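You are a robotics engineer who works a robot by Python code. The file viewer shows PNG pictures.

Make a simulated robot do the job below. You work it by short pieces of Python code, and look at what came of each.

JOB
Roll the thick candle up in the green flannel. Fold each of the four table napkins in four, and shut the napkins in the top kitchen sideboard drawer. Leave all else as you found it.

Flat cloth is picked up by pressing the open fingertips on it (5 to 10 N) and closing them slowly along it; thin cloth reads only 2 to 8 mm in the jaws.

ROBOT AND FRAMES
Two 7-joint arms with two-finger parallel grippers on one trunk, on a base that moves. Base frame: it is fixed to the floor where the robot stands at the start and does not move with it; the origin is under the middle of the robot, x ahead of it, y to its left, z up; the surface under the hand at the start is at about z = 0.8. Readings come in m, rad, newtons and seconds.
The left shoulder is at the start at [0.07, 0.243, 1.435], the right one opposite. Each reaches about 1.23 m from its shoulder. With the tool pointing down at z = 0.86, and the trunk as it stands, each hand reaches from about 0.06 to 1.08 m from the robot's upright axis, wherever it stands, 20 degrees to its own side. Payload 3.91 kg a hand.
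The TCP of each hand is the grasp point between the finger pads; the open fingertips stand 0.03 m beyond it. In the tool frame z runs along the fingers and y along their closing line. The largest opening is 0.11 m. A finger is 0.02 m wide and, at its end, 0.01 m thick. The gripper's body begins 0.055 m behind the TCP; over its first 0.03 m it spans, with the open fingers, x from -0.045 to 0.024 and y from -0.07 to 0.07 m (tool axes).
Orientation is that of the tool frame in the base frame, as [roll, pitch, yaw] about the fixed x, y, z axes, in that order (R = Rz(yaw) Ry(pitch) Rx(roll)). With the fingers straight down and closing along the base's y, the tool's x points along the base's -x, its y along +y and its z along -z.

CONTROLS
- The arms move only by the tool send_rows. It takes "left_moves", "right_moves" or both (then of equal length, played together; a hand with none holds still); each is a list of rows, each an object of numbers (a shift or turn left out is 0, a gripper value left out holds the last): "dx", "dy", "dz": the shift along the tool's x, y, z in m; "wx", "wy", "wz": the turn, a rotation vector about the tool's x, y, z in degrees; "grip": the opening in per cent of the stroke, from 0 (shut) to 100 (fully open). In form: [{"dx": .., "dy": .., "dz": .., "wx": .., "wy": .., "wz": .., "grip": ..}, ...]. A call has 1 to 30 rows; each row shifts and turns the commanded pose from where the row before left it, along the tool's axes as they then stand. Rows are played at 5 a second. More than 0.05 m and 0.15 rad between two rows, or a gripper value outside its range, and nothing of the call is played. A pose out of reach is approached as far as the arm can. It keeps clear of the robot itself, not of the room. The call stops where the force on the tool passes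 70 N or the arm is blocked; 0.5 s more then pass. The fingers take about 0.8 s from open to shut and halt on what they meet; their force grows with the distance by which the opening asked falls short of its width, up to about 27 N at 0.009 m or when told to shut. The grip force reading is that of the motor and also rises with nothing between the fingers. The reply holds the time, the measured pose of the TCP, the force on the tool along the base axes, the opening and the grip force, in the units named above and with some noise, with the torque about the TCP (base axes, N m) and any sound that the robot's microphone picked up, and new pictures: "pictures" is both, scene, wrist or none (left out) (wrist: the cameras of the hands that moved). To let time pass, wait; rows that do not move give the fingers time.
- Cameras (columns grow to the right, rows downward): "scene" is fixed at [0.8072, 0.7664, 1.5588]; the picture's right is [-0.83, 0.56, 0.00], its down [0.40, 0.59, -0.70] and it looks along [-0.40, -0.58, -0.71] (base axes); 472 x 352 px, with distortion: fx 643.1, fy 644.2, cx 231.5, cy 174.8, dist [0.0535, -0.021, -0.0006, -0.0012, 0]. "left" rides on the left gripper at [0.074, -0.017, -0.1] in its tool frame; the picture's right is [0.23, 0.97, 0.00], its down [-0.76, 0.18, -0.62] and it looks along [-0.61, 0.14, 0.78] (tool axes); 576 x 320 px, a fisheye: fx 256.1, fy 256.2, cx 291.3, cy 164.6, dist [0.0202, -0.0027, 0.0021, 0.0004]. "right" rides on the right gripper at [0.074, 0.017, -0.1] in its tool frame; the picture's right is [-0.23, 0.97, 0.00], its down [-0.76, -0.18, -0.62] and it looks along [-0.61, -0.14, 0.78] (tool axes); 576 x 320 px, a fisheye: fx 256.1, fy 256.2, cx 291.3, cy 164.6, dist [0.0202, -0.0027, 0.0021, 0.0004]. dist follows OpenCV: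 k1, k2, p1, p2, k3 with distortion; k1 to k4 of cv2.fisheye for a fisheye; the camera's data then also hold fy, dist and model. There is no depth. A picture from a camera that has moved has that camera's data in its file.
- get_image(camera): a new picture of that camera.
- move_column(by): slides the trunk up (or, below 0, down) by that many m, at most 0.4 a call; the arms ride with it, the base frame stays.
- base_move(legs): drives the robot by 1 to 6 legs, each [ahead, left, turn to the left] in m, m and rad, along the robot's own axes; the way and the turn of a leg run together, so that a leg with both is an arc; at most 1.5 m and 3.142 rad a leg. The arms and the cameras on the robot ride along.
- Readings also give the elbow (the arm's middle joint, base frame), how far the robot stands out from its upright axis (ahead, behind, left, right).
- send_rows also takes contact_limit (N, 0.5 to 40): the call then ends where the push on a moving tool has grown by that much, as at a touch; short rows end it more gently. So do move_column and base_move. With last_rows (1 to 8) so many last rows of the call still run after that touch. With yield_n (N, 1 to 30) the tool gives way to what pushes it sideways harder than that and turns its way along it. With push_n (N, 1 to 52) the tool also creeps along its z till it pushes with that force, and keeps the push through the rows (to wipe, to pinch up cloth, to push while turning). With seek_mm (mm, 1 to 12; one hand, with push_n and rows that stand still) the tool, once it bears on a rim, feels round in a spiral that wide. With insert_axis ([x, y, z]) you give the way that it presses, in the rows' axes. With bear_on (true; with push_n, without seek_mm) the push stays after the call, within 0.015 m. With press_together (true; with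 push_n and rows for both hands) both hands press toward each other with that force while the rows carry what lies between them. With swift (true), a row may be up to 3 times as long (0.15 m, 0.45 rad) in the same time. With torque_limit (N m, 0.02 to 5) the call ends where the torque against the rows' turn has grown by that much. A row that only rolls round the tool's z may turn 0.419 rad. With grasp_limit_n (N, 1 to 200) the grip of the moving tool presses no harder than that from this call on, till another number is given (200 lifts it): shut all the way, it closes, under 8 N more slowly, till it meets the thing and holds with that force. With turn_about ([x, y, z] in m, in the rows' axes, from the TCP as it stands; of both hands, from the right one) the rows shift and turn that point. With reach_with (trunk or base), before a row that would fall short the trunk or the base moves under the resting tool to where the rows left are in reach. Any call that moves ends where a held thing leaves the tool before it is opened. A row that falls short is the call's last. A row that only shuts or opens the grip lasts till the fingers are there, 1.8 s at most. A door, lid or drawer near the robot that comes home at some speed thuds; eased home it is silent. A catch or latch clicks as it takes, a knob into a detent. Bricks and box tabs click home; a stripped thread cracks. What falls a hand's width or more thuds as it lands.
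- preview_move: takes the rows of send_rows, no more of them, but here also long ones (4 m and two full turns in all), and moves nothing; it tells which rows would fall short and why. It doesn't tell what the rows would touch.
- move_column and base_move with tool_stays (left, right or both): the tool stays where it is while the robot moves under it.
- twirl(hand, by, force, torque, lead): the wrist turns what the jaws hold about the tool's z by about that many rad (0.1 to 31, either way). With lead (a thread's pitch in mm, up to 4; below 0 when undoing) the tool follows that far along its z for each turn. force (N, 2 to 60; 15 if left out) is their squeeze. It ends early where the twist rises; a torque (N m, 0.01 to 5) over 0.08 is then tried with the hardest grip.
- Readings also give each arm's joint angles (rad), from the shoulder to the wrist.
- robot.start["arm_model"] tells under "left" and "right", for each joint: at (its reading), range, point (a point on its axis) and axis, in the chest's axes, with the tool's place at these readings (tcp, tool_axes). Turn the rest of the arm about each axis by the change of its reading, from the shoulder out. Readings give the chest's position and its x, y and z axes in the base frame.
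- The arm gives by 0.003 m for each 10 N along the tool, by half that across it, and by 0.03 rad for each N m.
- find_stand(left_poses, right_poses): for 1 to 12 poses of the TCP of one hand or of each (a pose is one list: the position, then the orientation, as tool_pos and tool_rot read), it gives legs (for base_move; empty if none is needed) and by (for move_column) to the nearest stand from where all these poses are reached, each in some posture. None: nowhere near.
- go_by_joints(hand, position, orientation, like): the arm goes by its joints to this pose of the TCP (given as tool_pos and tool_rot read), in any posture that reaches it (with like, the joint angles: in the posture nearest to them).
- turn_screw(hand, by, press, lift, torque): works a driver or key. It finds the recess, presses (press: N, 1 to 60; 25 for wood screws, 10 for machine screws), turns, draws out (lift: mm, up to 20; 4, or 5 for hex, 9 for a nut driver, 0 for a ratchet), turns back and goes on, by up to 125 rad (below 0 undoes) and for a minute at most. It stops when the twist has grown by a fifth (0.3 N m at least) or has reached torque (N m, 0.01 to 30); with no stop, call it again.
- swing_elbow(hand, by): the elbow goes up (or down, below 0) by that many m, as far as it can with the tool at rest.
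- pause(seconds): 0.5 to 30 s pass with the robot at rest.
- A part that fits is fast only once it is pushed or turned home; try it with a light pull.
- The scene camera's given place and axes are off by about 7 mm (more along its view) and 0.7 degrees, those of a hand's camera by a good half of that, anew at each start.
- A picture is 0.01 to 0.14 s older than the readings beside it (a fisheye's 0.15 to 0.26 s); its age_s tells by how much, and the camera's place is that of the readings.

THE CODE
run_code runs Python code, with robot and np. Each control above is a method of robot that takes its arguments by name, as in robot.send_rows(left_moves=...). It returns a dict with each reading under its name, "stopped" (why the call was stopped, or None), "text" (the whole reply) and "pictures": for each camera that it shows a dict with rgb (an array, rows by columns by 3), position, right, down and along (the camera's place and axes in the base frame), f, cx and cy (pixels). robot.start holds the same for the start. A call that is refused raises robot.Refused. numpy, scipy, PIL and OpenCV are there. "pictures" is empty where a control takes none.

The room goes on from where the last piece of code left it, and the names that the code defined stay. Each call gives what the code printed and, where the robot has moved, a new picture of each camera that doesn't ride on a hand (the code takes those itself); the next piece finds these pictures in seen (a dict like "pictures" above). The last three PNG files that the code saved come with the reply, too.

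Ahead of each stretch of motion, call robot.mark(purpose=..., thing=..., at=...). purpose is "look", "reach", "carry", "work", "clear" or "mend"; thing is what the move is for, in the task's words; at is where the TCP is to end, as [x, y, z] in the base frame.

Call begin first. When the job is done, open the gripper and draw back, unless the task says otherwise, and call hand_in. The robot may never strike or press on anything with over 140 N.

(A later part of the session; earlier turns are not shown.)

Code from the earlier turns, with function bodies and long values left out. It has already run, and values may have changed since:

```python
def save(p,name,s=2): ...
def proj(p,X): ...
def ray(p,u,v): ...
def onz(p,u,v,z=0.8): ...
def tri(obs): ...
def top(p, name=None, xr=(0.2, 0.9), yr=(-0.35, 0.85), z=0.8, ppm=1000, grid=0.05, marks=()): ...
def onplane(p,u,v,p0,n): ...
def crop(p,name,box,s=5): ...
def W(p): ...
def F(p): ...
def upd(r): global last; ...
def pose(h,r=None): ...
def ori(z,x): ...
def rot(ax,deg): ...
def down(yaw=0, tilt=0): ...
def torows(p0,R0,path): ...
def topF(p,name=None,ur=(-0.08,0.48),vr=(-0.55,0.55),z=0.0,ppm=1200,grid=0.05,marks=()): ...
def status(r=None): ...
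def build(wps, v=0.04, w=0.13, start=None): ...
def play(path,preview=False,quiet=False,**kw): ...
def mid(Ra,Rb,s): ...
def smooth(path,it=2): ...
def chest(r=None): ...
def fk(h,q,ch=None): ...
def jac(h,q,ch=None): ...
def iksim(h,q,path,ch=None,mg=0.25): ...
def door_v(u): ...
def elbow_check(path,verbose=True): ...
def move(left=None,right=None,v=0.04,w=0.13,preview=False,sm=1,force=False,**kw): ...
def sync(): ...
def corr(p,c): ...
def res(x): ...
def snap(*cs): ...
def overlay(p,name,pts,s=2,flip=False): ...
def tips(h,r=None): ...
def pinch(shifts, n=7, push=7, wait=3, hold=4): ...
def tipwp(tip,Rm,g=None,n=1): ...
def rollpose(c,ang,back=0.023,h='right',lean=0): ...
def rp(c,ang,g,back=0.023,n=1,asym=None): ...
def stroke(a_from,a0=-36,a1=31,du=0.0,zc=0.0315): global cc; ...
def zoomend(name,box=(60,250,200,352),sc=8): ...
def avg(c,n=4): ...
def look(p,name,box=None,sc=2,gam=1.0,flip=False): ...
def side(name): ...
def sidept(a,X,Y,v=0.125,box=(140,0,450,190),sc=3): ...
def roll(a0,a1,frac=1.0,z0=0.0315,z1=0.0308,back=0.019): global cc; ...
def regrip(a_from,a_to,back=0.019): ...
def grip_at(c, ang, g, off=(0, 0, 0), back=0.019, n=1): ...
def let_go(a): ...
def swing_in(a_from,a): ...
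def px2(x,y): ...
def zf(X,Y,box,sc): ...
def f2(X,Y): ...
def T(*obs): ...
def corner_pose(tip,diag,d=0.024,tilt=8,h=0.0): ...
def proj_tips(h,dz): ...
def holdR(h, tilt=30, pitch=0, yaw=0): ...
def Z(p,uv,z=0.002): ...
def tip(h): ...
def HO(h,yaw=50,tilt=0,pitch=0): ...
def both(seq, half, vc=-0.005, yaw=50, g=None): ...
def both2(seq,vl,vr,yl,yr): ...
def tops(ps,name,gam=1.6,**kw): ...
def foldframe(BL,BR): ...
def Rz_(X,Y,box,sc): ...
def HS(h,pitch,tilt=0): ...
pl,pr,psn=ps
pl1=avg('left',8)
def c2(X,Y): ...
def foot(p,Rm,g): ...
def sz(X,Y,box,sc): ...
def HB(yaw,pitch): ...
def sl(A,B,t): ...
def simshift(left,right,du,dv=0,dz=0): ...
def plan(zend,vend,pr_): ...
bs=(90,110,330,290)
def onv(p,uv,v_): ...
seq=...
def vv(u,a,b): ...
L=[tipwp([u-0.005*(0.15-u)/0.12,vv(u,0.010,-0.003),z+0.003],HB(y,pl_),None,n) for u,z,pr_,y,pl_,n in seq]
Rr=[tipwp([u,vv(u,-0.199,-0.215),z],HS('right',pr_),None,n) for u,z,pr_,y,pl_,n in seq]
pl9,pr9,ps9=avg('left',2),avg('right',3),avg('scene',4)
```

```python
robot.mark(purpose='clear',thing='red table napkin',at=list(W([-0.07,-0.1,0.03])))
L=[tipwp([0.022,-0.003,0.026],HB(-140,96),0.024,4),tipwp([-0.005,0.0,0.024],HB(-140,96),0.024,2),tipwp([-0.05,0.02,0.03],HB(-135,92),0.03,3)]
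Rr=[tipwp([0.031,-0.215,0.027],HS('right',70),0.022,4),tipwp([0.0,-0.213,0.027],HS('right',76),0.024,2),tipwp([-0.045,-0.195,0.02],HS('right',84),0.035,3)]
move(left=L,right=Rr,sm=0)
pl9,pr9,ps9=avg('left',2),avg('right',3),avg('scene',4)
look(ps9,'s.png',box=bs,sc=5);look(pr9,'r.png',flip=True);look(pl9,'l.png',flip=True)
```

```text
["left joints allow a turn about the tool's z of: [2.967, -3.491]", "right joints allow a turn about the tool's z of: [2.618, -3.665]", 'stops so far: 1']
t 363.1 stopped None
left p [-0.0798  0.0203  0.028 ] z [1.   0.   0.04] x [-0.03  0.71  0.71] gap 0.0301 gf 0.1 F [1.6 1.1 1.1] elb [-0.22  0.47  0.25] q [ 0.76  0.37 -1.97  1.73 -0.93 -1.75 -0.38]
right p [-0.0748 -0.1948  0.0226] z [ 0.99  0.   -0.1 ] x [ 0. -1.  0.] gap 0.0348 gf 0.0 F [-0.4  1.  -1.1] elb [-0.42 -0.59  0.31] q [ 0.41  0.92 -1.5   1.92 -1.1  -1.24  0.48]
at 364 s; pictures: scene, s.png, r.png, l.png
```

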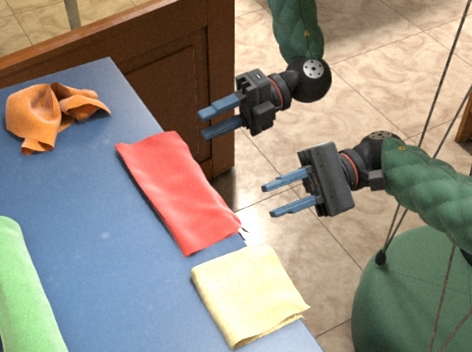

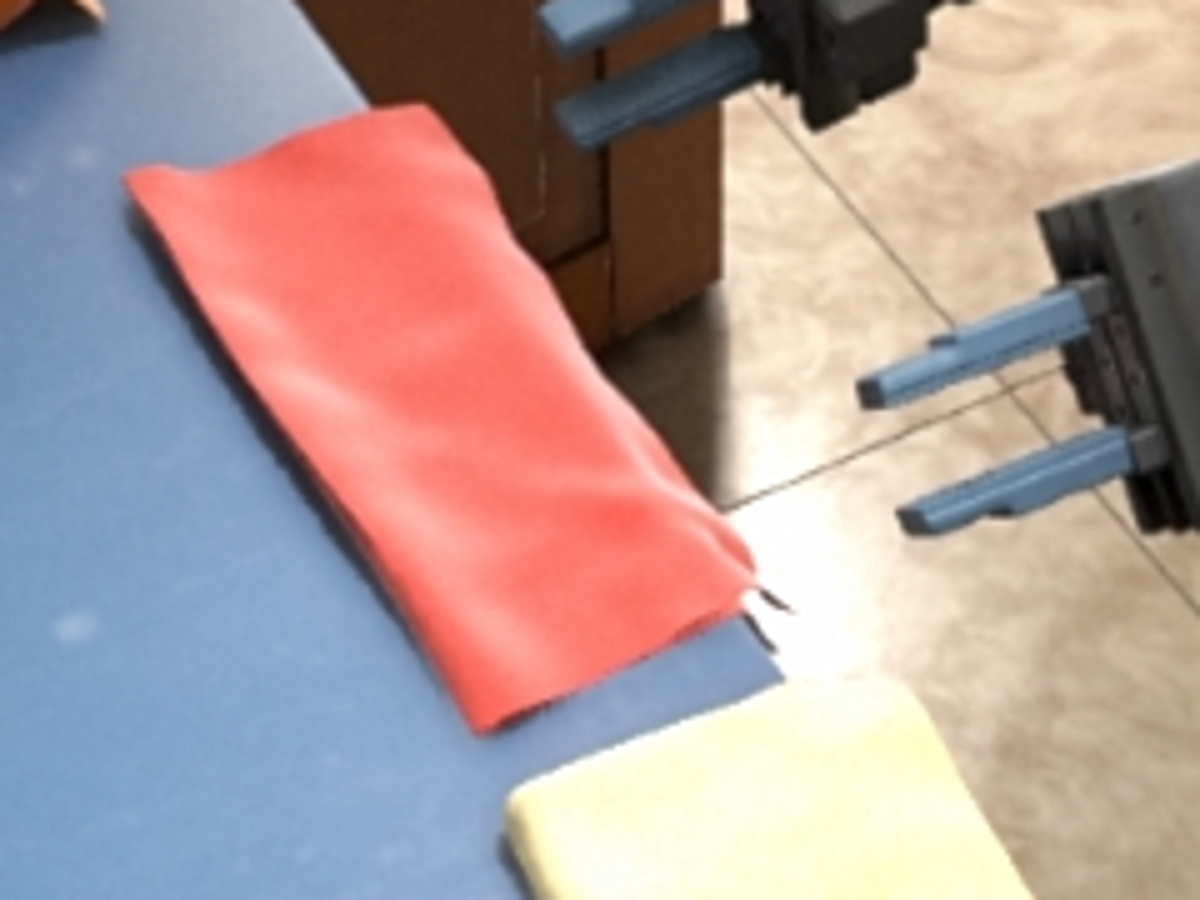

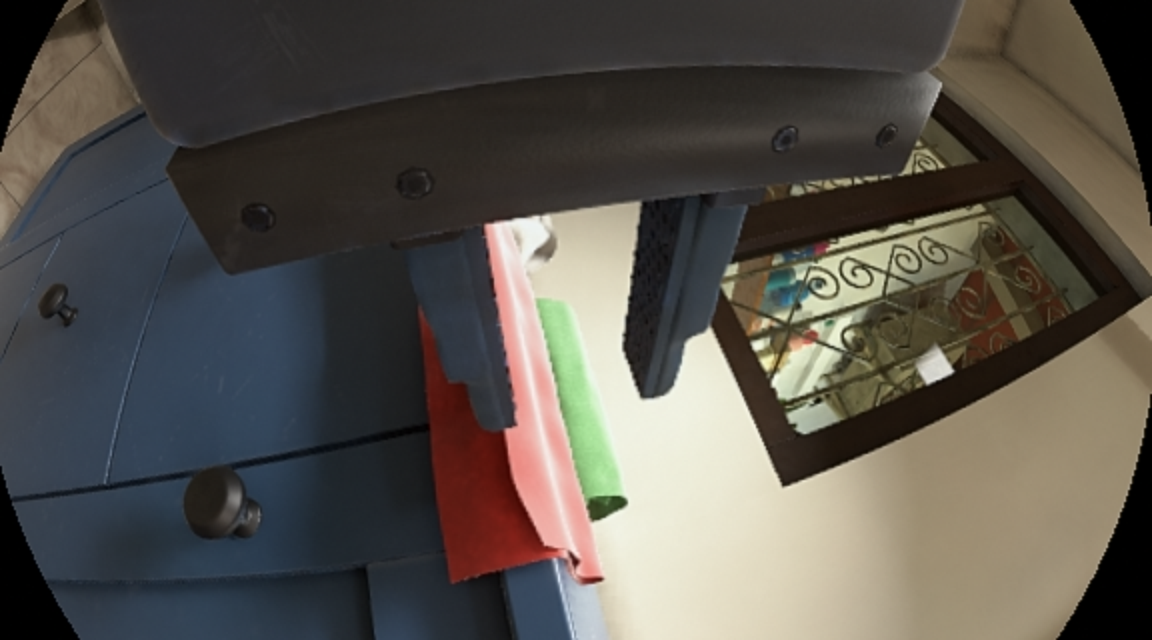

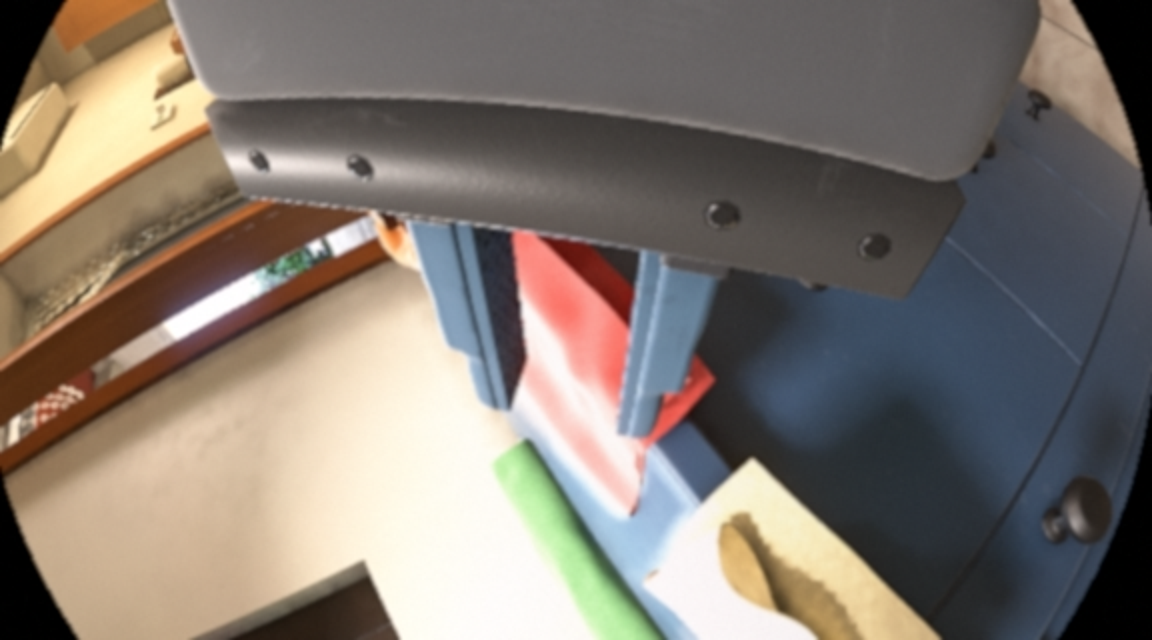

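```python
look(pl9,'l.png',box=(576-400,320-280,576-230,320-100),sc=6,flip=True)
look(pr9,'r.png',box=(576-330,320-310,576-190,320-100),sc=5,flip=True,gam=0.7)
print(T((ps9,sz(797,612,bs,5)),(pl9,f2(695,378))),T((ps9,sz(778,652,bs,5)),(pl9,f2(715,380))))
print(T((ps9,sz(480,735,bs,5)),(pl9,f2(628,517))),T((ps9,sz(122,180,bs,5)),(pr9,f2(604,578))))
for q in [(452,583),(547,545),(560,555)]: print(onv(pr9,f2(*q),-0.237).round(4))
```

```text
[-0.0161  0.0205 -0.026 ] [[np.float64(0.8), np.float64(1.7)], [np.float64(3.5), np.float64(1.1)]]
[-0.0076  0.0234 -0.0369] [[np.float64(0.7), np.float64(1.4)], [np.float64(2.9), np.float64(0.9)]]
[-0.0161  0.0205 -0.026 ] [-0.0076  0.0234 -0.0369]
[0.0993 0.0328 0.0024] [[np.float64(0.1), np.float64(0.3)], [np.float64(0.4), np.float64(0.1)]]
[ 0.1077 -0.2277  0.0179] [[np.float64(-0.2), np.float64(-0.3)], [np.float64(0.5), np.float64(0.3)]]
[0.0993 0.0328 0.0024] [ 0.1077 -0.2277  0.0179]
[-0.0159 -0.237  -0.028 ]
[-0.0412 -0.237   0.0058]
[-0.0247 -0.237   0.0073]
at 364 s; pictures: l.png, r.png
```

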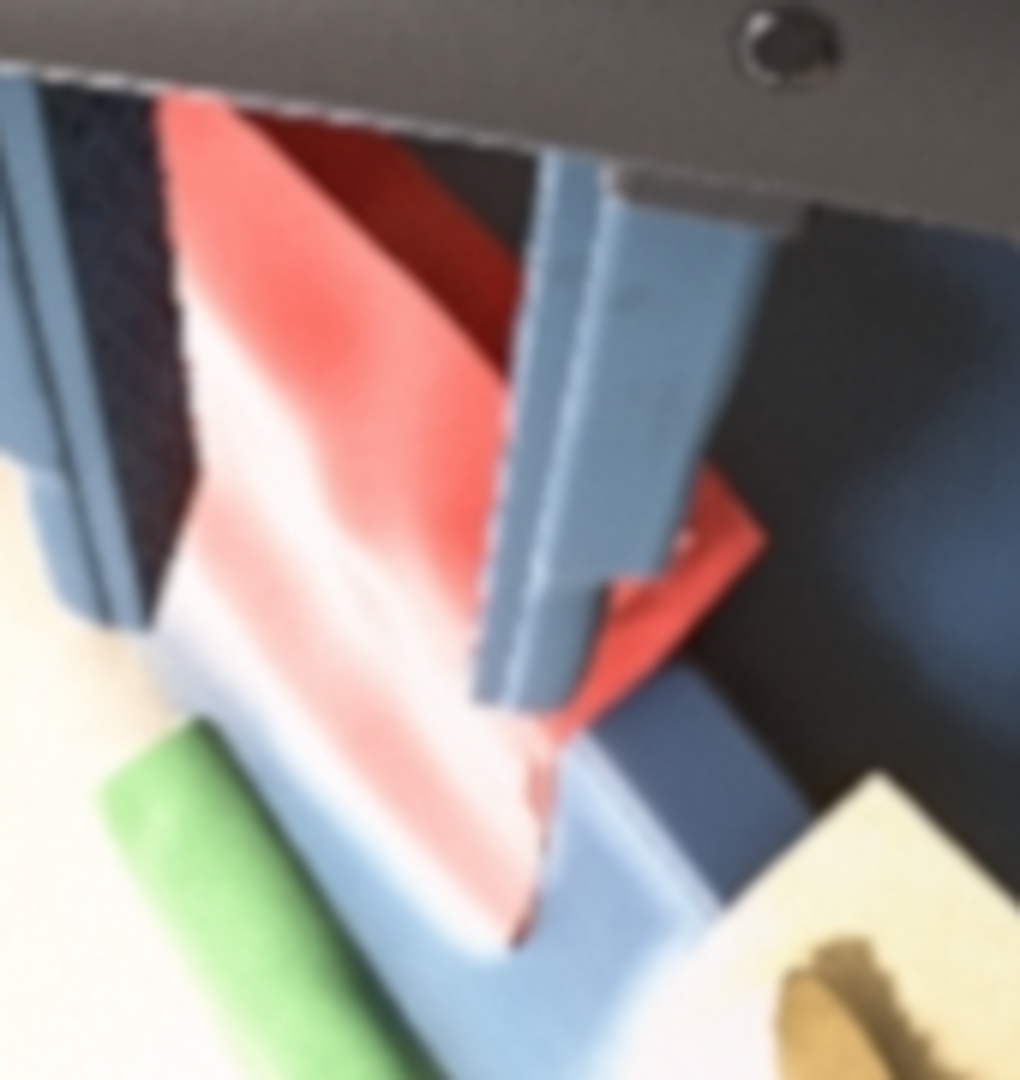

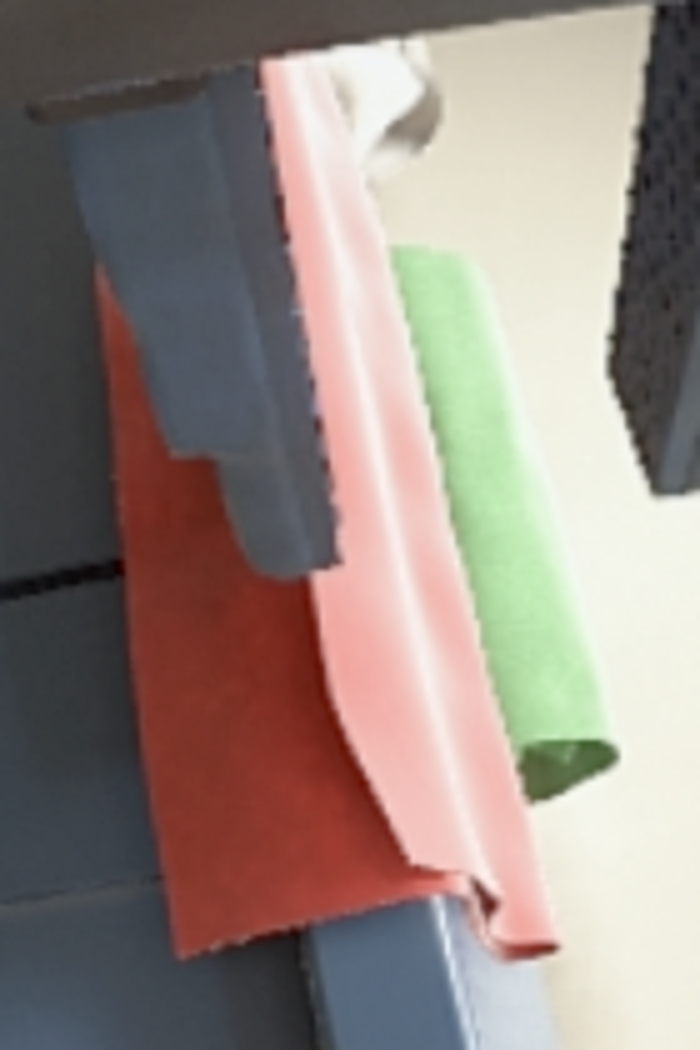

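```python
print('top knob head',T((pl,f2(793,368)),(pl1,f2(806,604))))
print('door knob L head',T((pl,f2(790,612)),(pl1,f2(702,612)),(pl9,f2(1087,508))))
print('door knob L foot',T((pl,f2(755,615)),(pl9,f2(1052,525))))
print('2nd knob',T((pl,f2(872,470)),(pr9,f2(52,300)),(pl9,f2(990,150))))
def onu(p,uv,u_):
    o=F(p['position']);q=Z(p,uv,o[2]-0.1);d=q-o
    return o+d*(u_-o[0])/d[0]
for q in [(668,412),(735,480),(648,440),(700,505)]: print(q,onu(pl9,f2(*q),0.0095).round(4))
for q in [(503,575),(512,635),(553,565),(567,635)]: print(q,onu(pr9,f2(*q),0.0095).round(4))
```

```text
[-0.0364  0.1171 -0.0397] [[np.float64(12.2), np.float64(-34.1)], [np.float64(-28.3), np.float64(-9.7)]]
top knob head [-0.0364  0.1171 -0.0397]
[-0.0071  0.1921 -0.1454] [[np.float64(0.8), np.float64(0.8)], [np.float64(2.1), np.float64(-2.2)], [np.float64(2.8), np.float64(0.5)]]
door knob L head [-0.0071  0.1921 -0.1454]
[ 0.0175  0.1946 -0.1466] [[np.float64(-0.1), np.float64(-0.0)], [np.float64(0.1), np.float64(-0.0)]]
door knob L foot [ 0.0175  0.1946 -0.1466]
[-0.0041  0.0093 -0.3765] [[np.float64(0.4), np.float64(-1.8)], [np.float64(1.8), np.float64(2.5)], [np.float64(3.8), np.float64(-0.1)]]
2nd knob [-0.0041  0.0093 -0.3765]
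(668, 412) [ 0.0095  0.0204 -0.0203]
(735, 480) [ 0.0095  0.0611 -0.0241]
(648, 440) [ 0.0095  0.0259 -0.0055]
(700, 505) [ 0.0095  0.0606 -0.0058]
(503, 575) [ 0.0095 -0.2326 -0.0163]
(512, 635) [ 0.0095 -0.2546 -0.0174]
(553, 565) [ 0.0095 -0.2329  0.0019]
(567, 635) [ 0.0095 -0.2585  0.0009]
at 364 s; pictures: none, as the robot has not moved
```

```python
def lowtip(u,v,z,h,pitch,g,n=1):
    # place the lower finger's inner tip edge at (u,v,z)
    a=np.radians(pitch);nn=np.array([-np.cos(np.radians(180)-a) if False else np.cos(a),0,np.sin(a)])
    return tipwp(np.array([u,v,z])+g/2*nn,HS(h,pitch),g,n)
def LV(yaw,el=0,up=True):
    z=np.array([np.cos(np.radians(yaw))*np.cos(np.radians(el)),np.sin(np.radians(yaw))*np.cos(np.radians(el)),-np.sin(np.radians(el))])
    x=np.array([0,0,1.])*(1 if up else -1);x=x-z*(x@z)
    return ori(z,x/np.linalg.norm(x))
L=[tipwp([-0.085,0.09,0.08],sl(pose('left')[1],LV(-45,5),0.5),0.05,4),tipwp([-0.125,0.13,0.14],LV(-45,5),0.06,4)]
Rr=[lowtip(-0.04,-0.13,-0.025,'right',100,0.05,4),lowtip(-0.025,-0.038,-0.046,'right',112,0.06,4)]
move(left=L,right=Rr,preview=True)
```

```text
left elbow clearance 0.17 at [-0.23  0.68  0.46] end [-0.23  0.68  0.46] minz 0.27 q_end [ 1.15  0.84 -2.32  2.17 -1.26 -1.03 -0.94] least margin j3 0.25
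   right elbow clearance 0.21 at [-0.41 -0.58  0.29] end [-0.38 -0.43  0.18] minz 0.18 q_end [ 0.39  0.53 -1.53  1.49 -1.57 -1.53  0.6 ] least margin j6 0.48
10 rows: every row is in reach
at 364 s; pictures: scene
```

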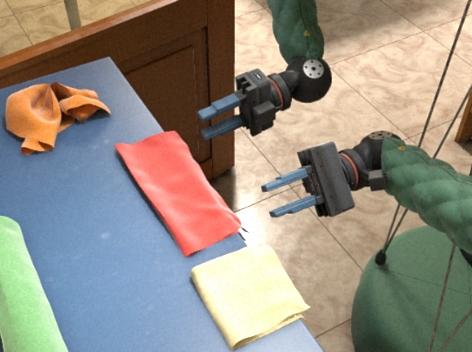

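```python
robot.mark(purpose='reach',thing='open side of the red table napkin',at=list(W([-0.025,-0.038,-0.015])))
move(left=L,right=Rr)
pl9,pr9,ps9=avg('left',2),avg('right',3),avg('scene',3)
look(ps9,'s.png',box=bs,sc=5);look(pr9,'r.png',flip=True,gam=0.7);look(pl9,'l.png',flip=True)
```

```text
["left joints allow a turn about the tool's z of: [2.094, -4.014]", "right joints allow a turn about the tool's z of: [2.269, -3.491]", 'stops so far: 1']
t 367.2 stopped None
left p [-0.1458  0.1506  0.1419] z [ 0.7  -0.71 -0.09] x [ 0.06 -0.06  1.  ] gap 0.0612 gf 0.0 F [1.5 0.3 0.6] elb [-0.27  0.71  0.43] q [ 1.02  0.9  -2.15  2.18 -1.28 -0.93 -1.  ]
right p [-0.0631 -0.0386 -0.0304] z [0.93 0.   0.38] x [ 0. -1.  0.] gap 0.0607 gf 0.1 F [-0.3  1.5 -1.8] elb [-0.38 -0.43  0.19] q [ 0.38  0.54 -1.53  1.5  -1.59 -1.53  0.61]
at 367 s; pictures: scene, s.png, r.png, l.png
```

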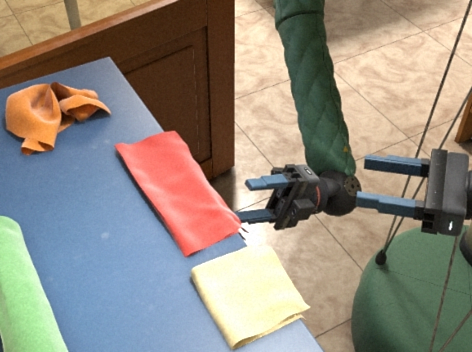

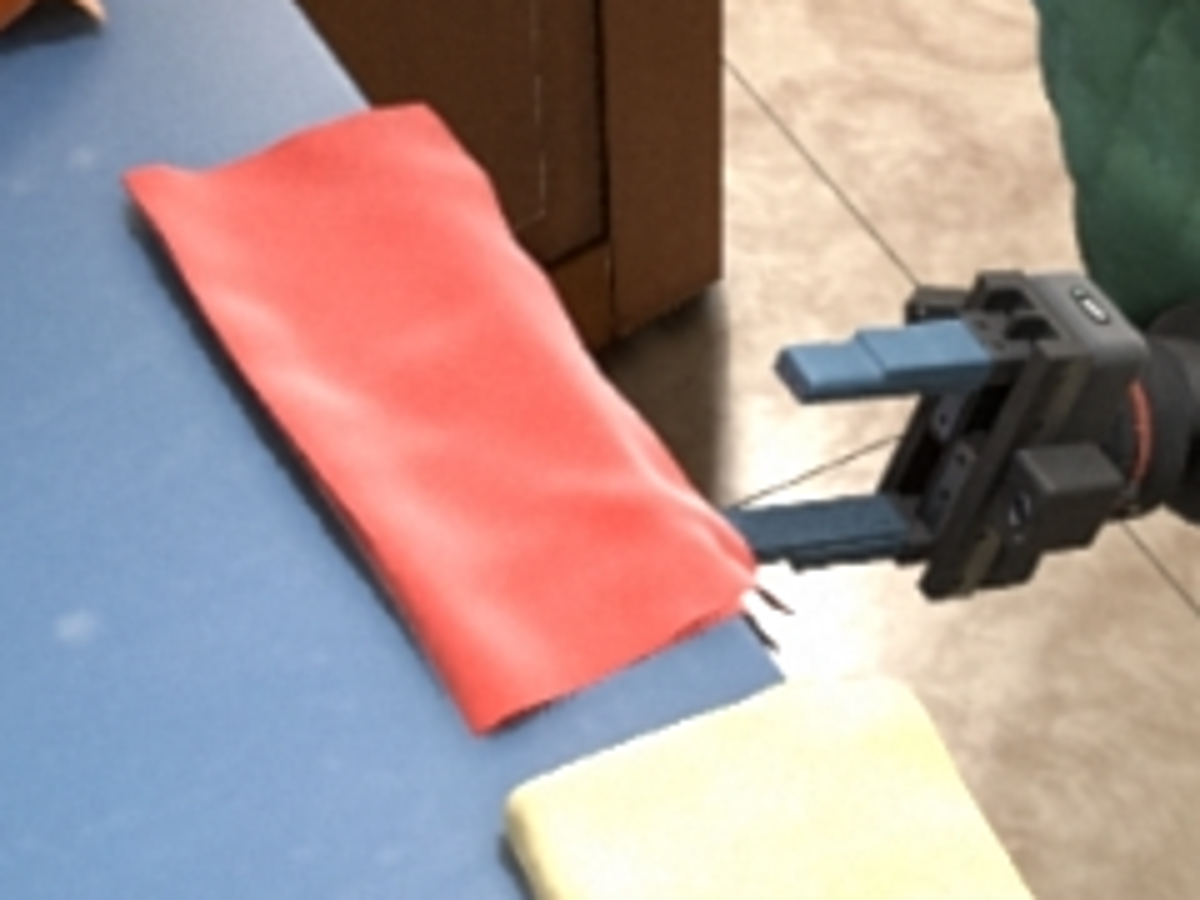

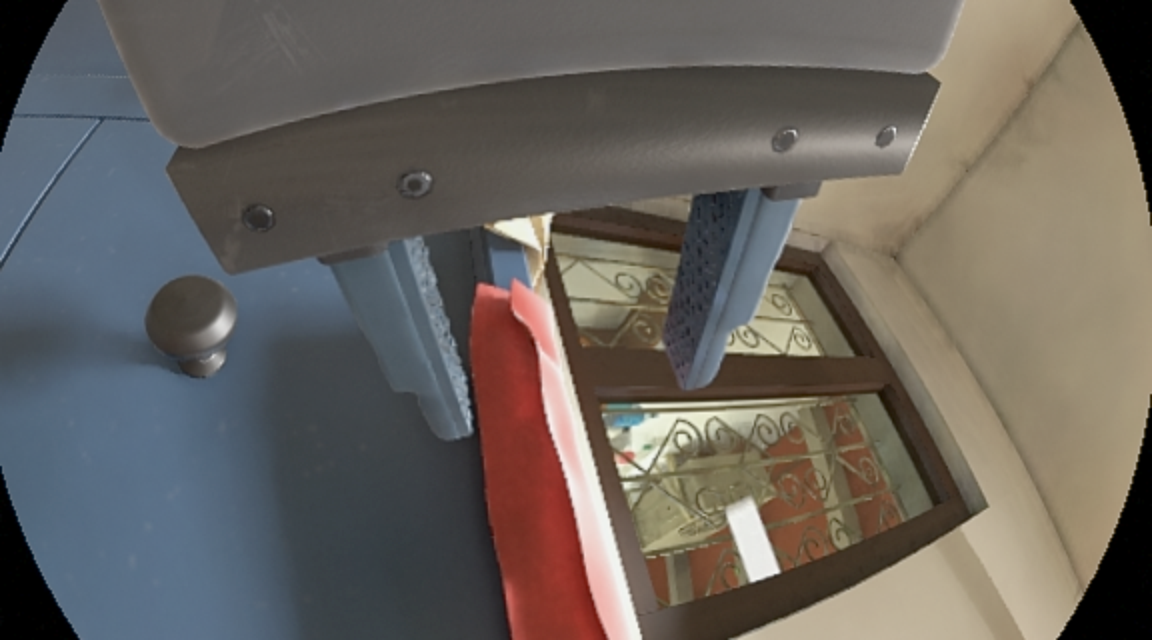

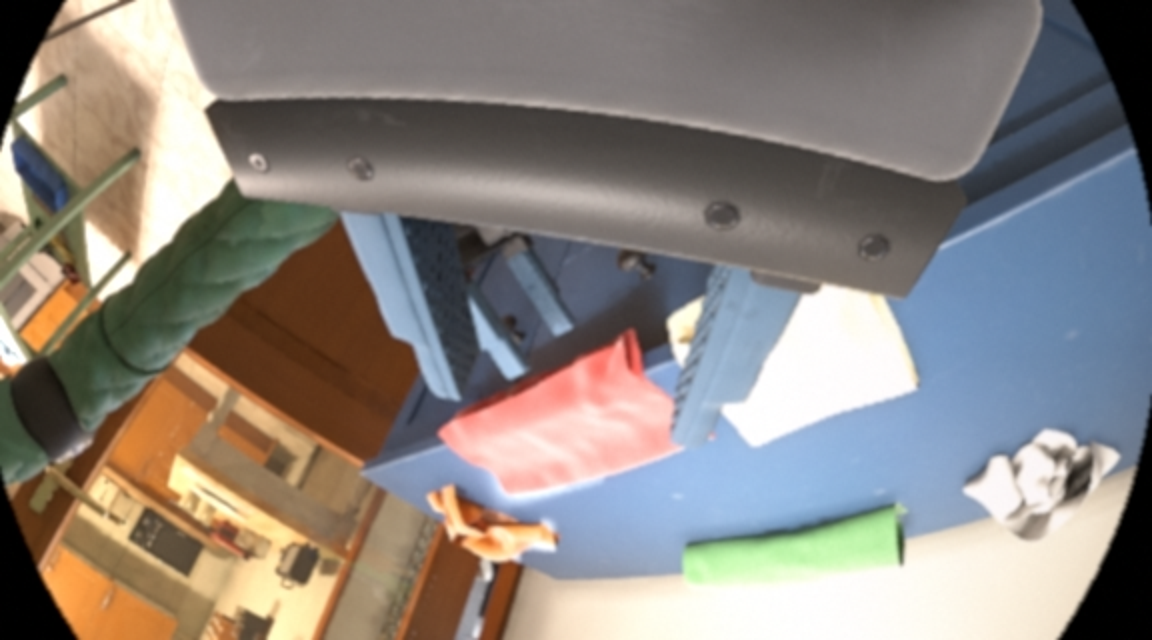

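```python
KN=T((pr9,f2(191,316)),(pl9,f2(629,262)));T((pr9,f2(201,362)),(pl9,f2(649,270)))
for q in [(477,400),(482,450),(487,500)]:
    print(q,onu(pr9,f2(*q),0.002).round(4),onu(pr9,f2(*q),-0.005).round(4))
for q in [(545,400),(560,460)]:
    print('top',q,onu(pr9,f2(*q),-0.012).round(4))
T((pr9,f2(477,284)),(pl9,f2(632,329)))
```

```text
[-0.0027  0.003  -0.1357] [[np.float64(-1.3), np.float64(-1.8)], [np.float64(-0.1), np.float64(0.9)]]
[ 0.0221  0.0057 -0.1399] [[np.float64(2.6), np.float64(3.5)], [np.float64(0.2), np.float64(-1.8)]]
(477, 400) [ 0.002  -0.0199 -0.0336] [-0.005  -0.0242 -0.0359]
(482, 450) [ 0.002  -0.0395 -0.0346] [-0.005  -0.0429 -0.0369]
(487, 500) [ 0.002  -0.0573 -0.0357] [-0.005  -0.0599 -0.0379]
top (545, 400) [-0.012  -0.0281 -0.0144]
top (560, 460) [-0.012  -0.0505 -0.0143]
[-0.0082  0.0289 -0.0314] [[np.float64(1.5), np.float64(1.5)], [np.float64(0.4), np.float64(-1.1)]]
at 367 s; pictures: none, as the robot has not moved
```

```python
v_=-0.038
move(right=[lowtip(0.011,v_,-0.044,'right',112,0.06,3),lowtip(0.008,v_,-0.028,'right',112,0.046,3),lowtip(0.003,v_,-0.016,'right',108,0.03,3)],sm=0,quiet=True)
pa,pb=snap('right','left')
move(right=[lowtip(0.002,v_,-0.004,'right',102,0.01,3),lowtip(0.002,v_,0.0,'right',100,0.0,1),lowtip(0.002,v_,0.0,'right',100,0.0,3)],sm=0)
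pl9,pr9,ps9=snap('left','right','scene')
look(pa,'r0.png',flip=True,gam=0.7);look(pr9,'r.png',flip=True,gam=0.7);look(ps9,'s.png',box=bs,sc=4)
```

```text
["right joints allow a turn about the tool's z of: [2.269, -3.491]", 'stops so far: 1']
   ["right joints allow a turn about the tool's z of: [2.443, -3.84]", 'stops so far: 1']
t 370.9 stopped None
left p [-0.1464  0.1505  0.1424] z [ 0.7  -0.71 -0.09] x [ 0.06 -0.06  1.  ] gap 0.0612 gf 0.1 F [1.4 0.5 0.7] elb [-0.27  0.71  0.43] q [ 1.02  0.9  -2.15  2.18 -1.28 -0.93 -1.  ]
right p [-0.0275 -0.0376 -0.005 ] z [ 0.98 -0.    0.18] x [-0. -1. -0.] gap 0.0026 gf 7.6 F [-0.5  1.1 -1.2] elb [-0.37 -0.45  0.2 ] q [ 0.41  0.59 -1.48  1.64 -1.37 -1.37  0.49]
at 371 s; pictures: scene, r0.png, r.png, s.png
```

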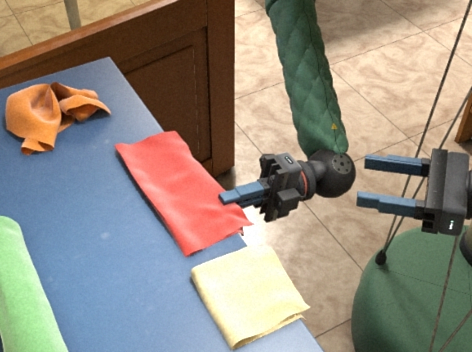

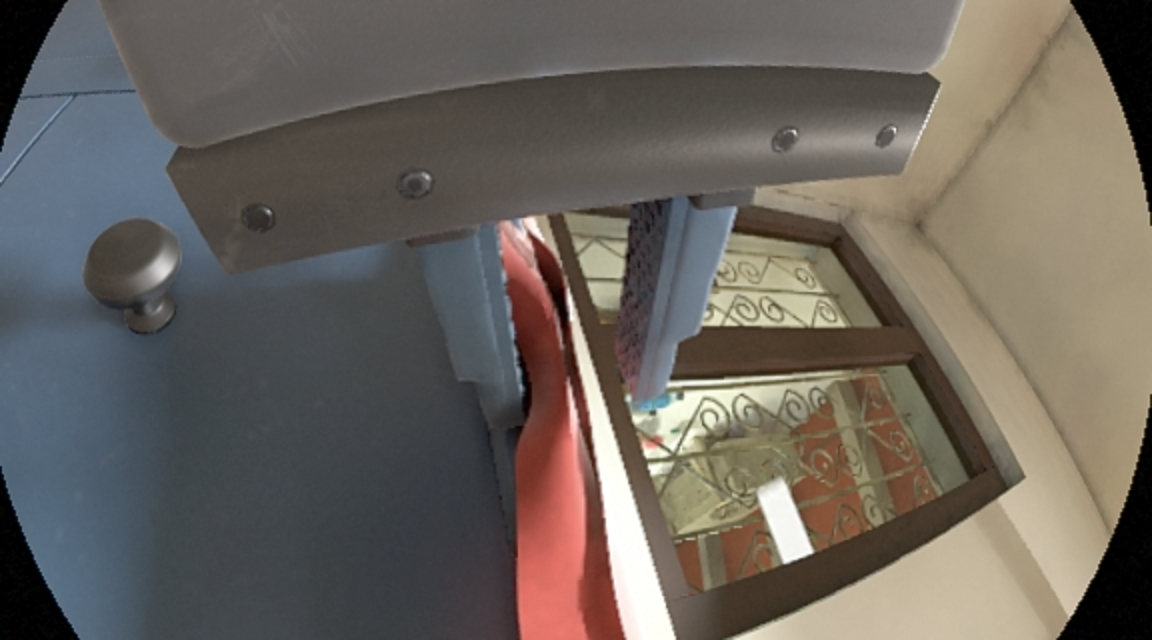

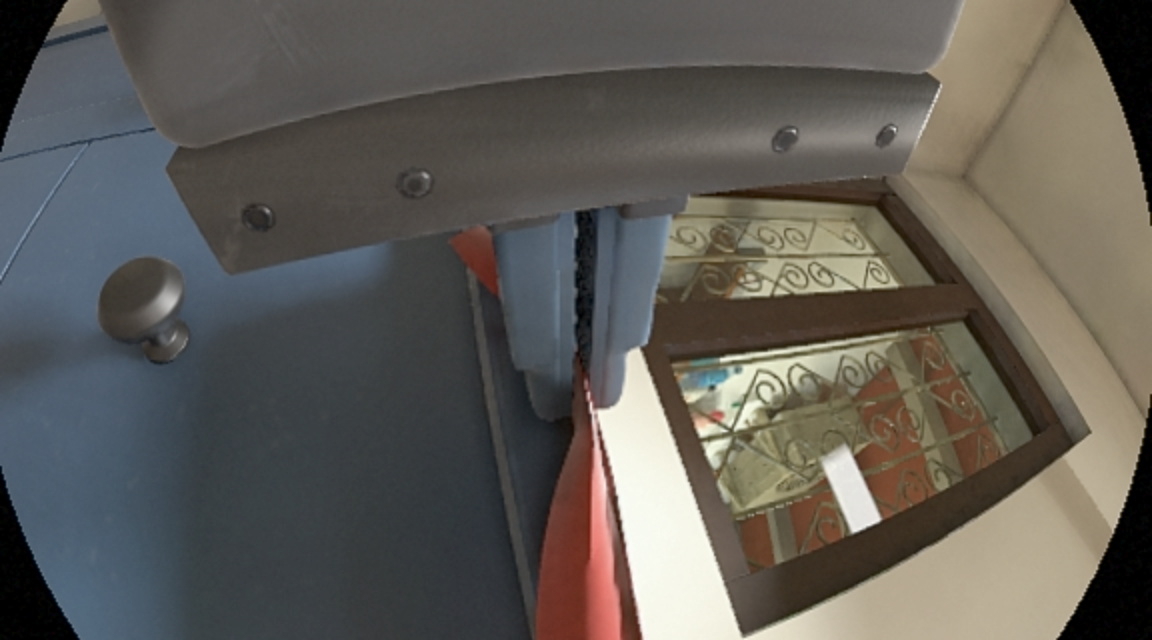

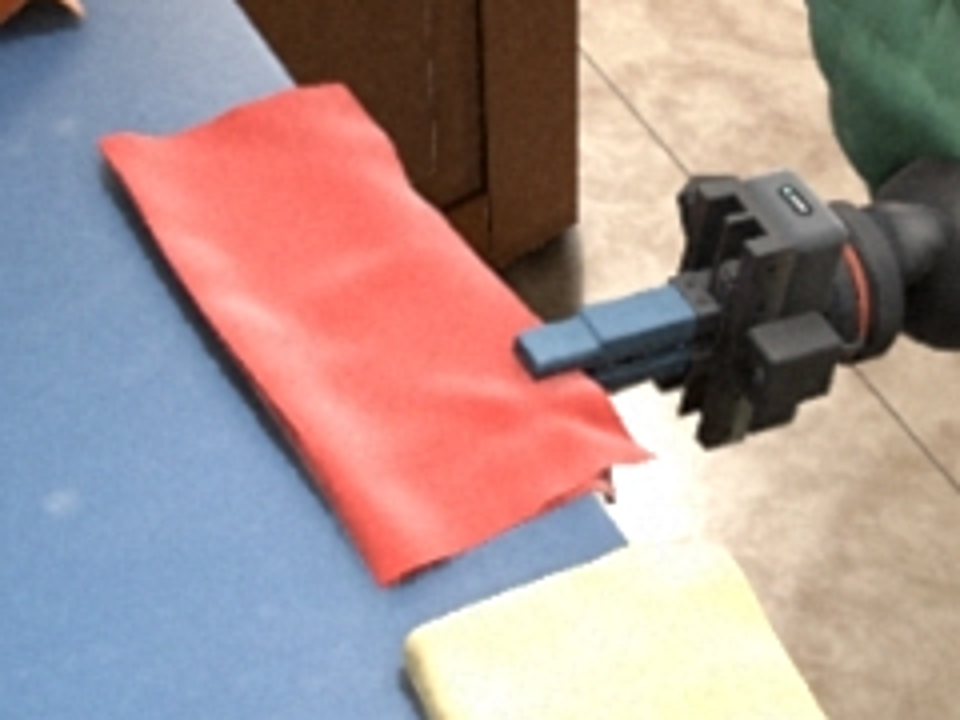

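```python
Rr=[tipwp([0.015,-0.038,0.04],HS('right',78),None,3),tipwp([0.045,-0.036,0.10],HS('right',45),None,4),tipwp([0.05,-0.03,0.15],rot([0,0,1],15)@HS('right',15),None,4),tipwp([0.03,-0.02,0.175],down(135,0),None,5)]
move(right=Rr,preview=True)
robot.mark(purpose='carry',thing='red table napkin',at=list(W(Rr[-1][0])))
move(right=Rr)
upd(robot.pause(seconds=0.6))
pl9,pr9,ps9=avg('left',2),avg('right',2),avg('scene',3)
look(ps9,'s.png');look(pr9,'r.png',flip=True,gam=0.8);look(pl9,'l.png')
```

```text
right elbow clearance 0.26 at [-0.25 -0.5   0.32] end [-0.18 -0.47  0.39] minz 0.21 q_end [ 0.97  0.63 -1.31  1.91  1.09 -1.63 -1.15] least margin j6 0.38
18 rows: every row is in reach
   ["right joints allow a turn about the tool's z of: [4.363, -1.92]", 'stops so far: 1']
t 374.9 stopped None
left p [-0.1462  0.1506  0.1424] z [ 0.7  -0.71 -0.09] x [ 0.06 -0.06  1.  ] gap 0.0612 gf 0.1 F [1.3 0.8 0.7] elb [-0.27  0.71  0.43] q [ 1.02  0.9  -2.15  2.18 -1.28 -0.93 -1.  ]
right p [ 0.0312 -0.0199  0.205 ] z [-0. -0. -1.] x [ 0.71 -0.7  -0.  ] gap 0.0026 gf 7.7 F [0.  0.7 0.1] elb [-0.18 -0.48  0.4 ] q [ 0.99  0.65 -1.33  1.94  1.1  -1.61 -1.13]
at 376 s; pictures: scene, s.png, r.png, l.png
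```

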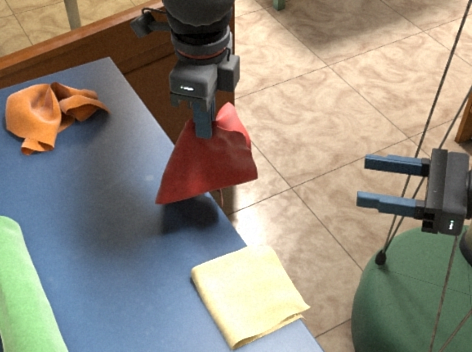

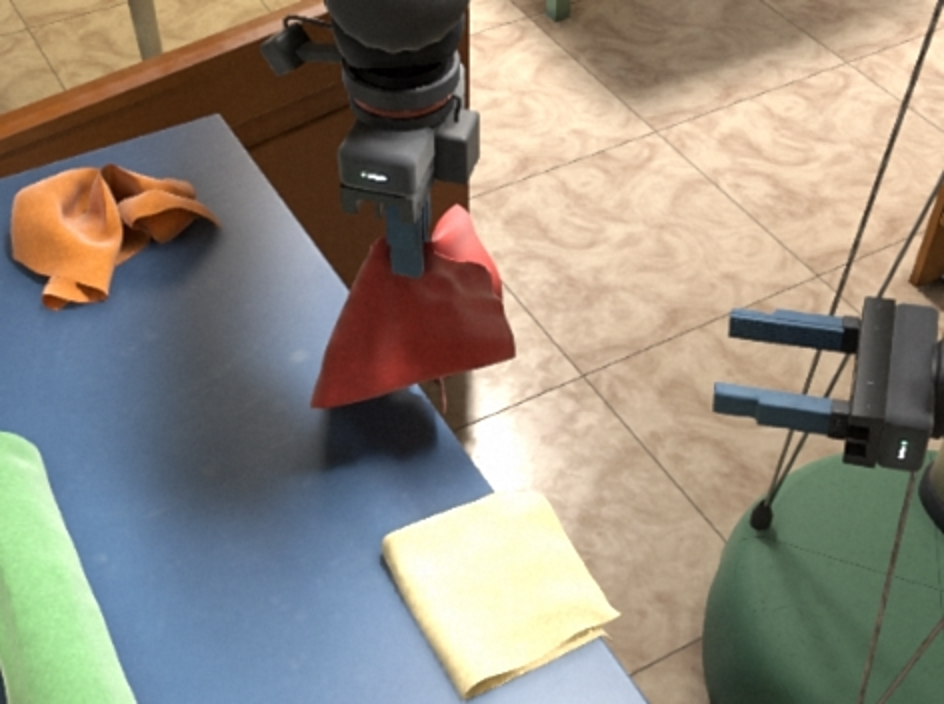

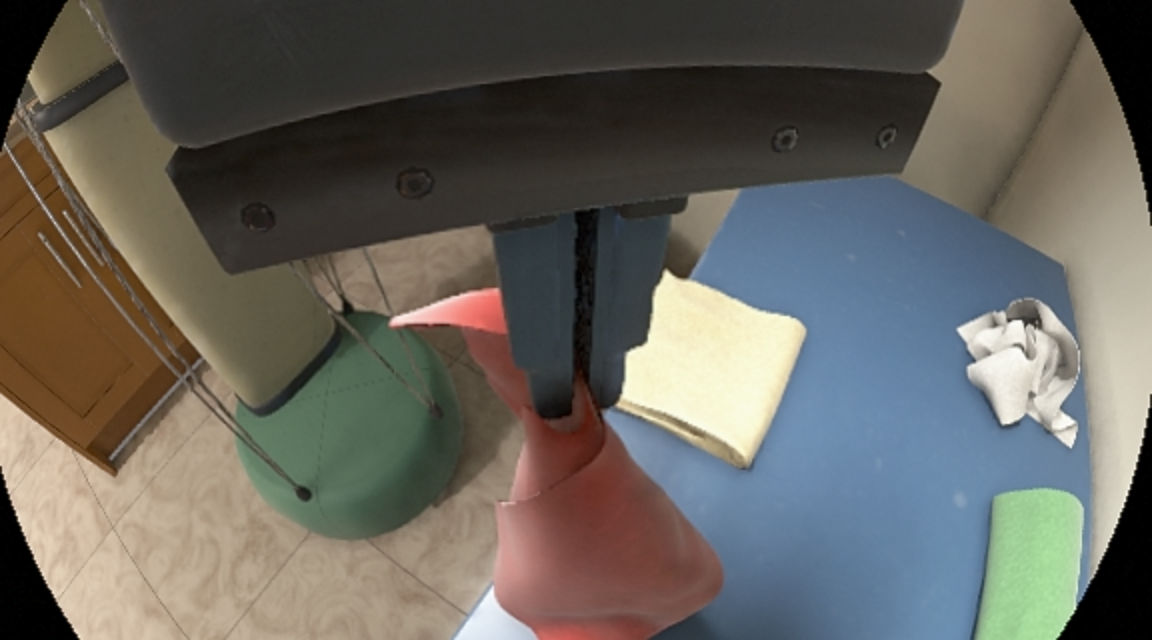

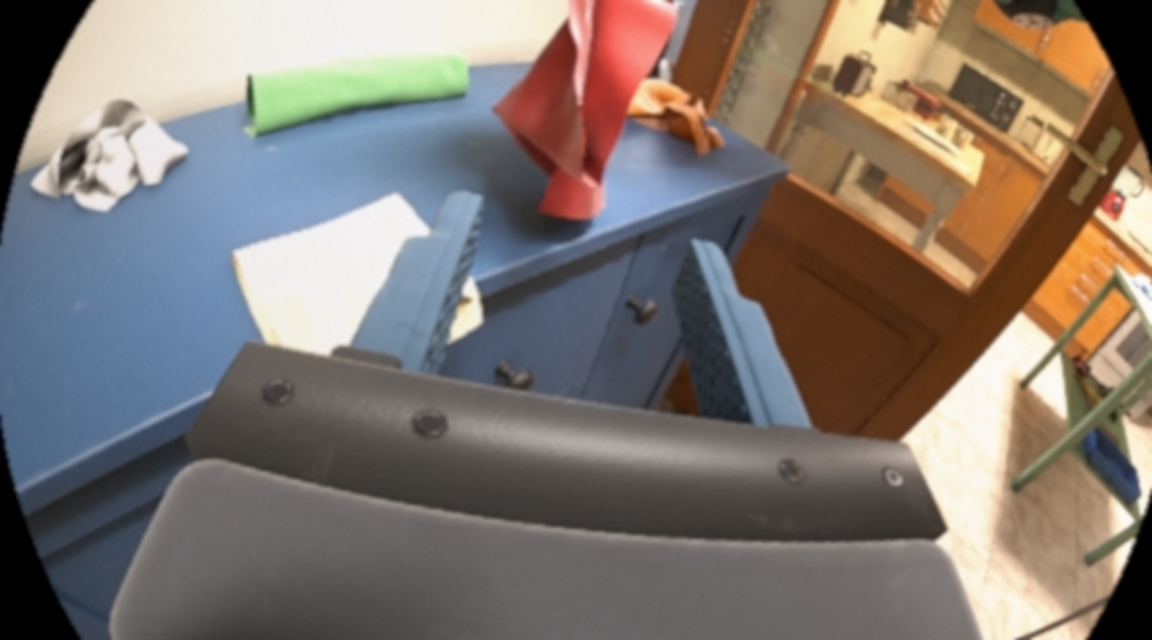

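```python
bs2=(140,85,280,225);look(ps9,'s.png',box=bs2,sc=7,gam=0.7)
bl=(230,0,360,125);look(pl9,'l.png',box=bl,sc=7)
T((ps9,px2(515,355)),(pl9,px2(583,183)))
T((ps9,px2(457,205)),(pr9,f2(392,323)))
T((ps9,px2(311,405)),(pr9,f2(722,580)),(pl9,px2(495,108)))
```

```text
[-0.0301  0.0165  0.0851] [[np.float64(0.2), np.float64(2.4)], [np.float64(2.4), np.float64(-1.7)]]
[-0.0126 -0.0379  0.197 ] [[np.float64(-0.3), np.float64(0.4)], [np.float64(0.9), np.float64(0.7)]]
[ 0.1143 -0.0209  0.0736] [[np.float64(1.7), np.float64(2.0)], [np.float64(1.5), np.float64(-2.6)], [np.float64(-0.0), np.float64(-1.9)]]
at 376 s; pictures: s.png, l.png
```

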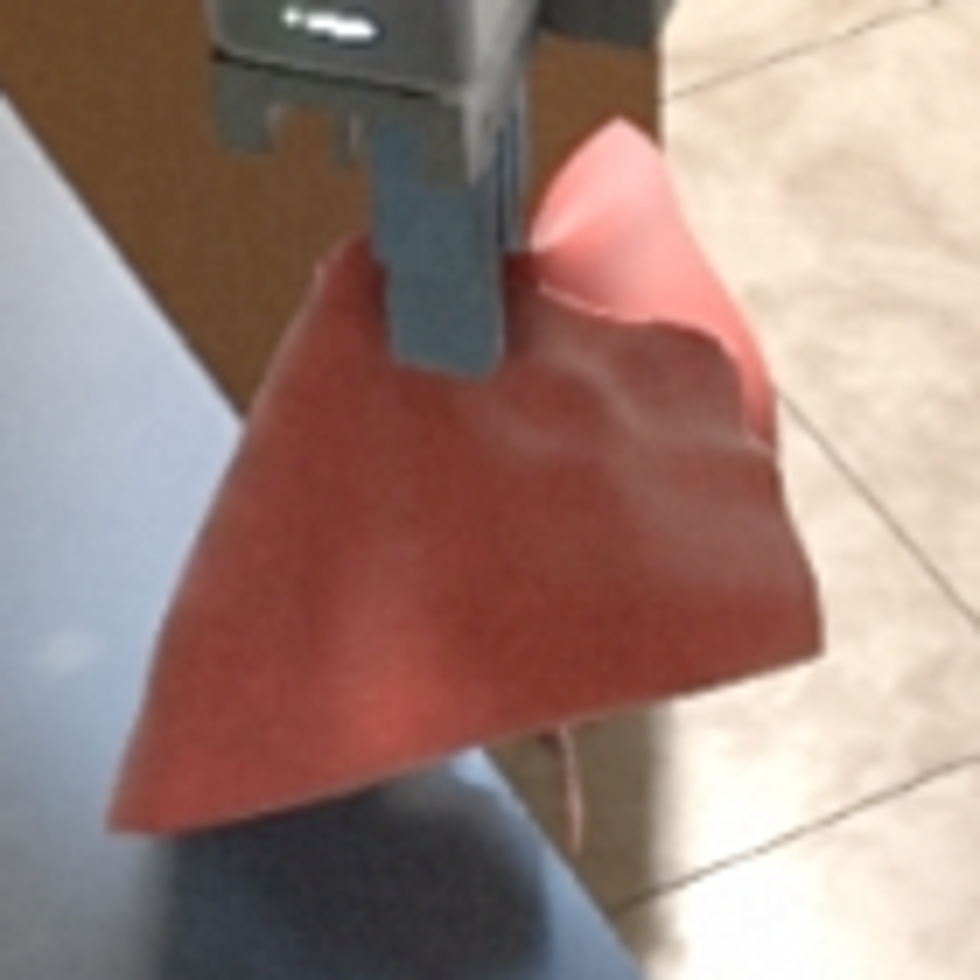

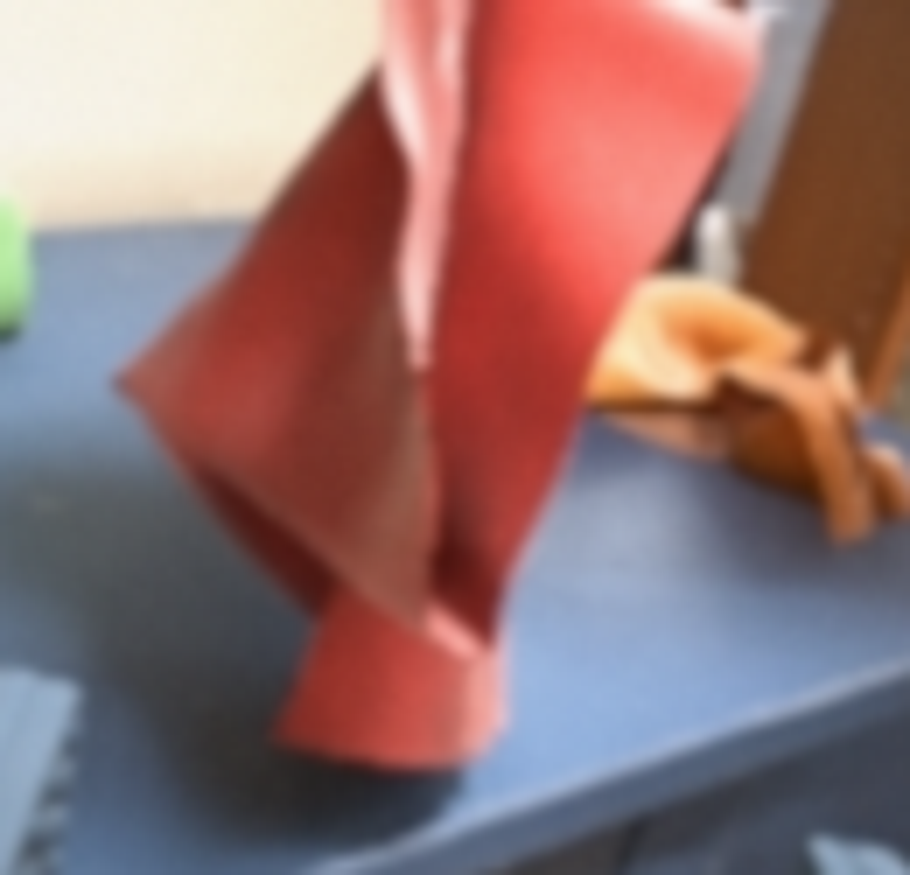

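```python
A=T((ps9,sz(778,455,bs2,7)),(pl9,sz(420,365,bl,7)))
A2=T((ps9,sz(735,360,bs2,7)),(pl9,sz(385,60,bl,7)))
S0=T((ps9,sz(823,652,bs2,7)),(pl9,sz(425,620,bl,7)))
B=T((ps9,sz(775,390,bs2,7)),(pl9,sz(610,330,bl,7)))
```

```text
[-0.0185  0.0164  0.1359] [[np.float64(0.1), np.float64(7.5)], [np.float64(7.6), np.float64(-5.4)]]
[-0.0023  0.0261  0.1804] [[np.float64(-0.3), np.float64(5.5)], [np.float64(5.6), np.float64(-3.8)]]
[-0.0285  0.0187  0.0883] [[np.float64(0.1), np.float64(1.7)], [np.float64(1.7), np.float64(-1.2)]]
[-0.0302 -0.0062  0.1408] [[np.float64(-0.2), np.float64(1.9)], [np.float64(1.9), np.float64(-1.2)]]
at 376 s; pictures: none, as the robot has not moved
```

```python
Rg=LV(-28,14);zg=Rg[:,2];tg=np.array([0.0066,-0.009,0.141])
L=[tipwp(tg-0.065*zg,Rg,0.07,3),tipwp(tg,Rg,0.07,4)]
move(left=L,preview=True)
robot.mark(purpose='reach',thing='short edge of the red table napkin',at=list(W(L[-1][0])))
move(left=L)
pl9,pr9,ps9=snap('left','right','scene')
look(ps9,'s.png',box=bs2,sc=6);look(pr9,'r.png',flip=True,gam=0.8);look(pl9,'l.png')
```

```text
left elbow clearance 0.17 at [-0.24  0.68  0.42] end [-0.16  0.56  0.38] minz 0.38 q_end [ 1.03  0.55 -1.95  2.02 -0.61 -1.14 -1.32] least margin j4 0.34
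8 rows: every row is in reach
   ["left joints allow a turn about the tool's z of: [2.269, -5.585]", 'stops so far: 1']
t 378.5 stopped None
left p [-0.0193  0.0061  0.1482] z [ 0.86 -0.45 -0.25] x [ 0.22 -0.12  0.97] gap 0.0702 gf 0.1 F [1.  0.6 0.8] elb [-0.16  0.56  0.38] q [ 1.03  0.55 -1.95  2.04 -0.61 -1.17 -1.33]
right p [ 0.0307 -0.0217  0.2049] z [-0.  0. -1.] x [ 0.71 -0.71 -0.  ] gap 0.0026 gf 7.0 F [0.1 0.9 0. ] elb [-0.18 -0.48  0.4 ] q [ 0.99  0.65 -1.33  1.95  1.1  -1.61 -1.13]
at 378 s; pictures: scene, s.png, r.png, l.png
```

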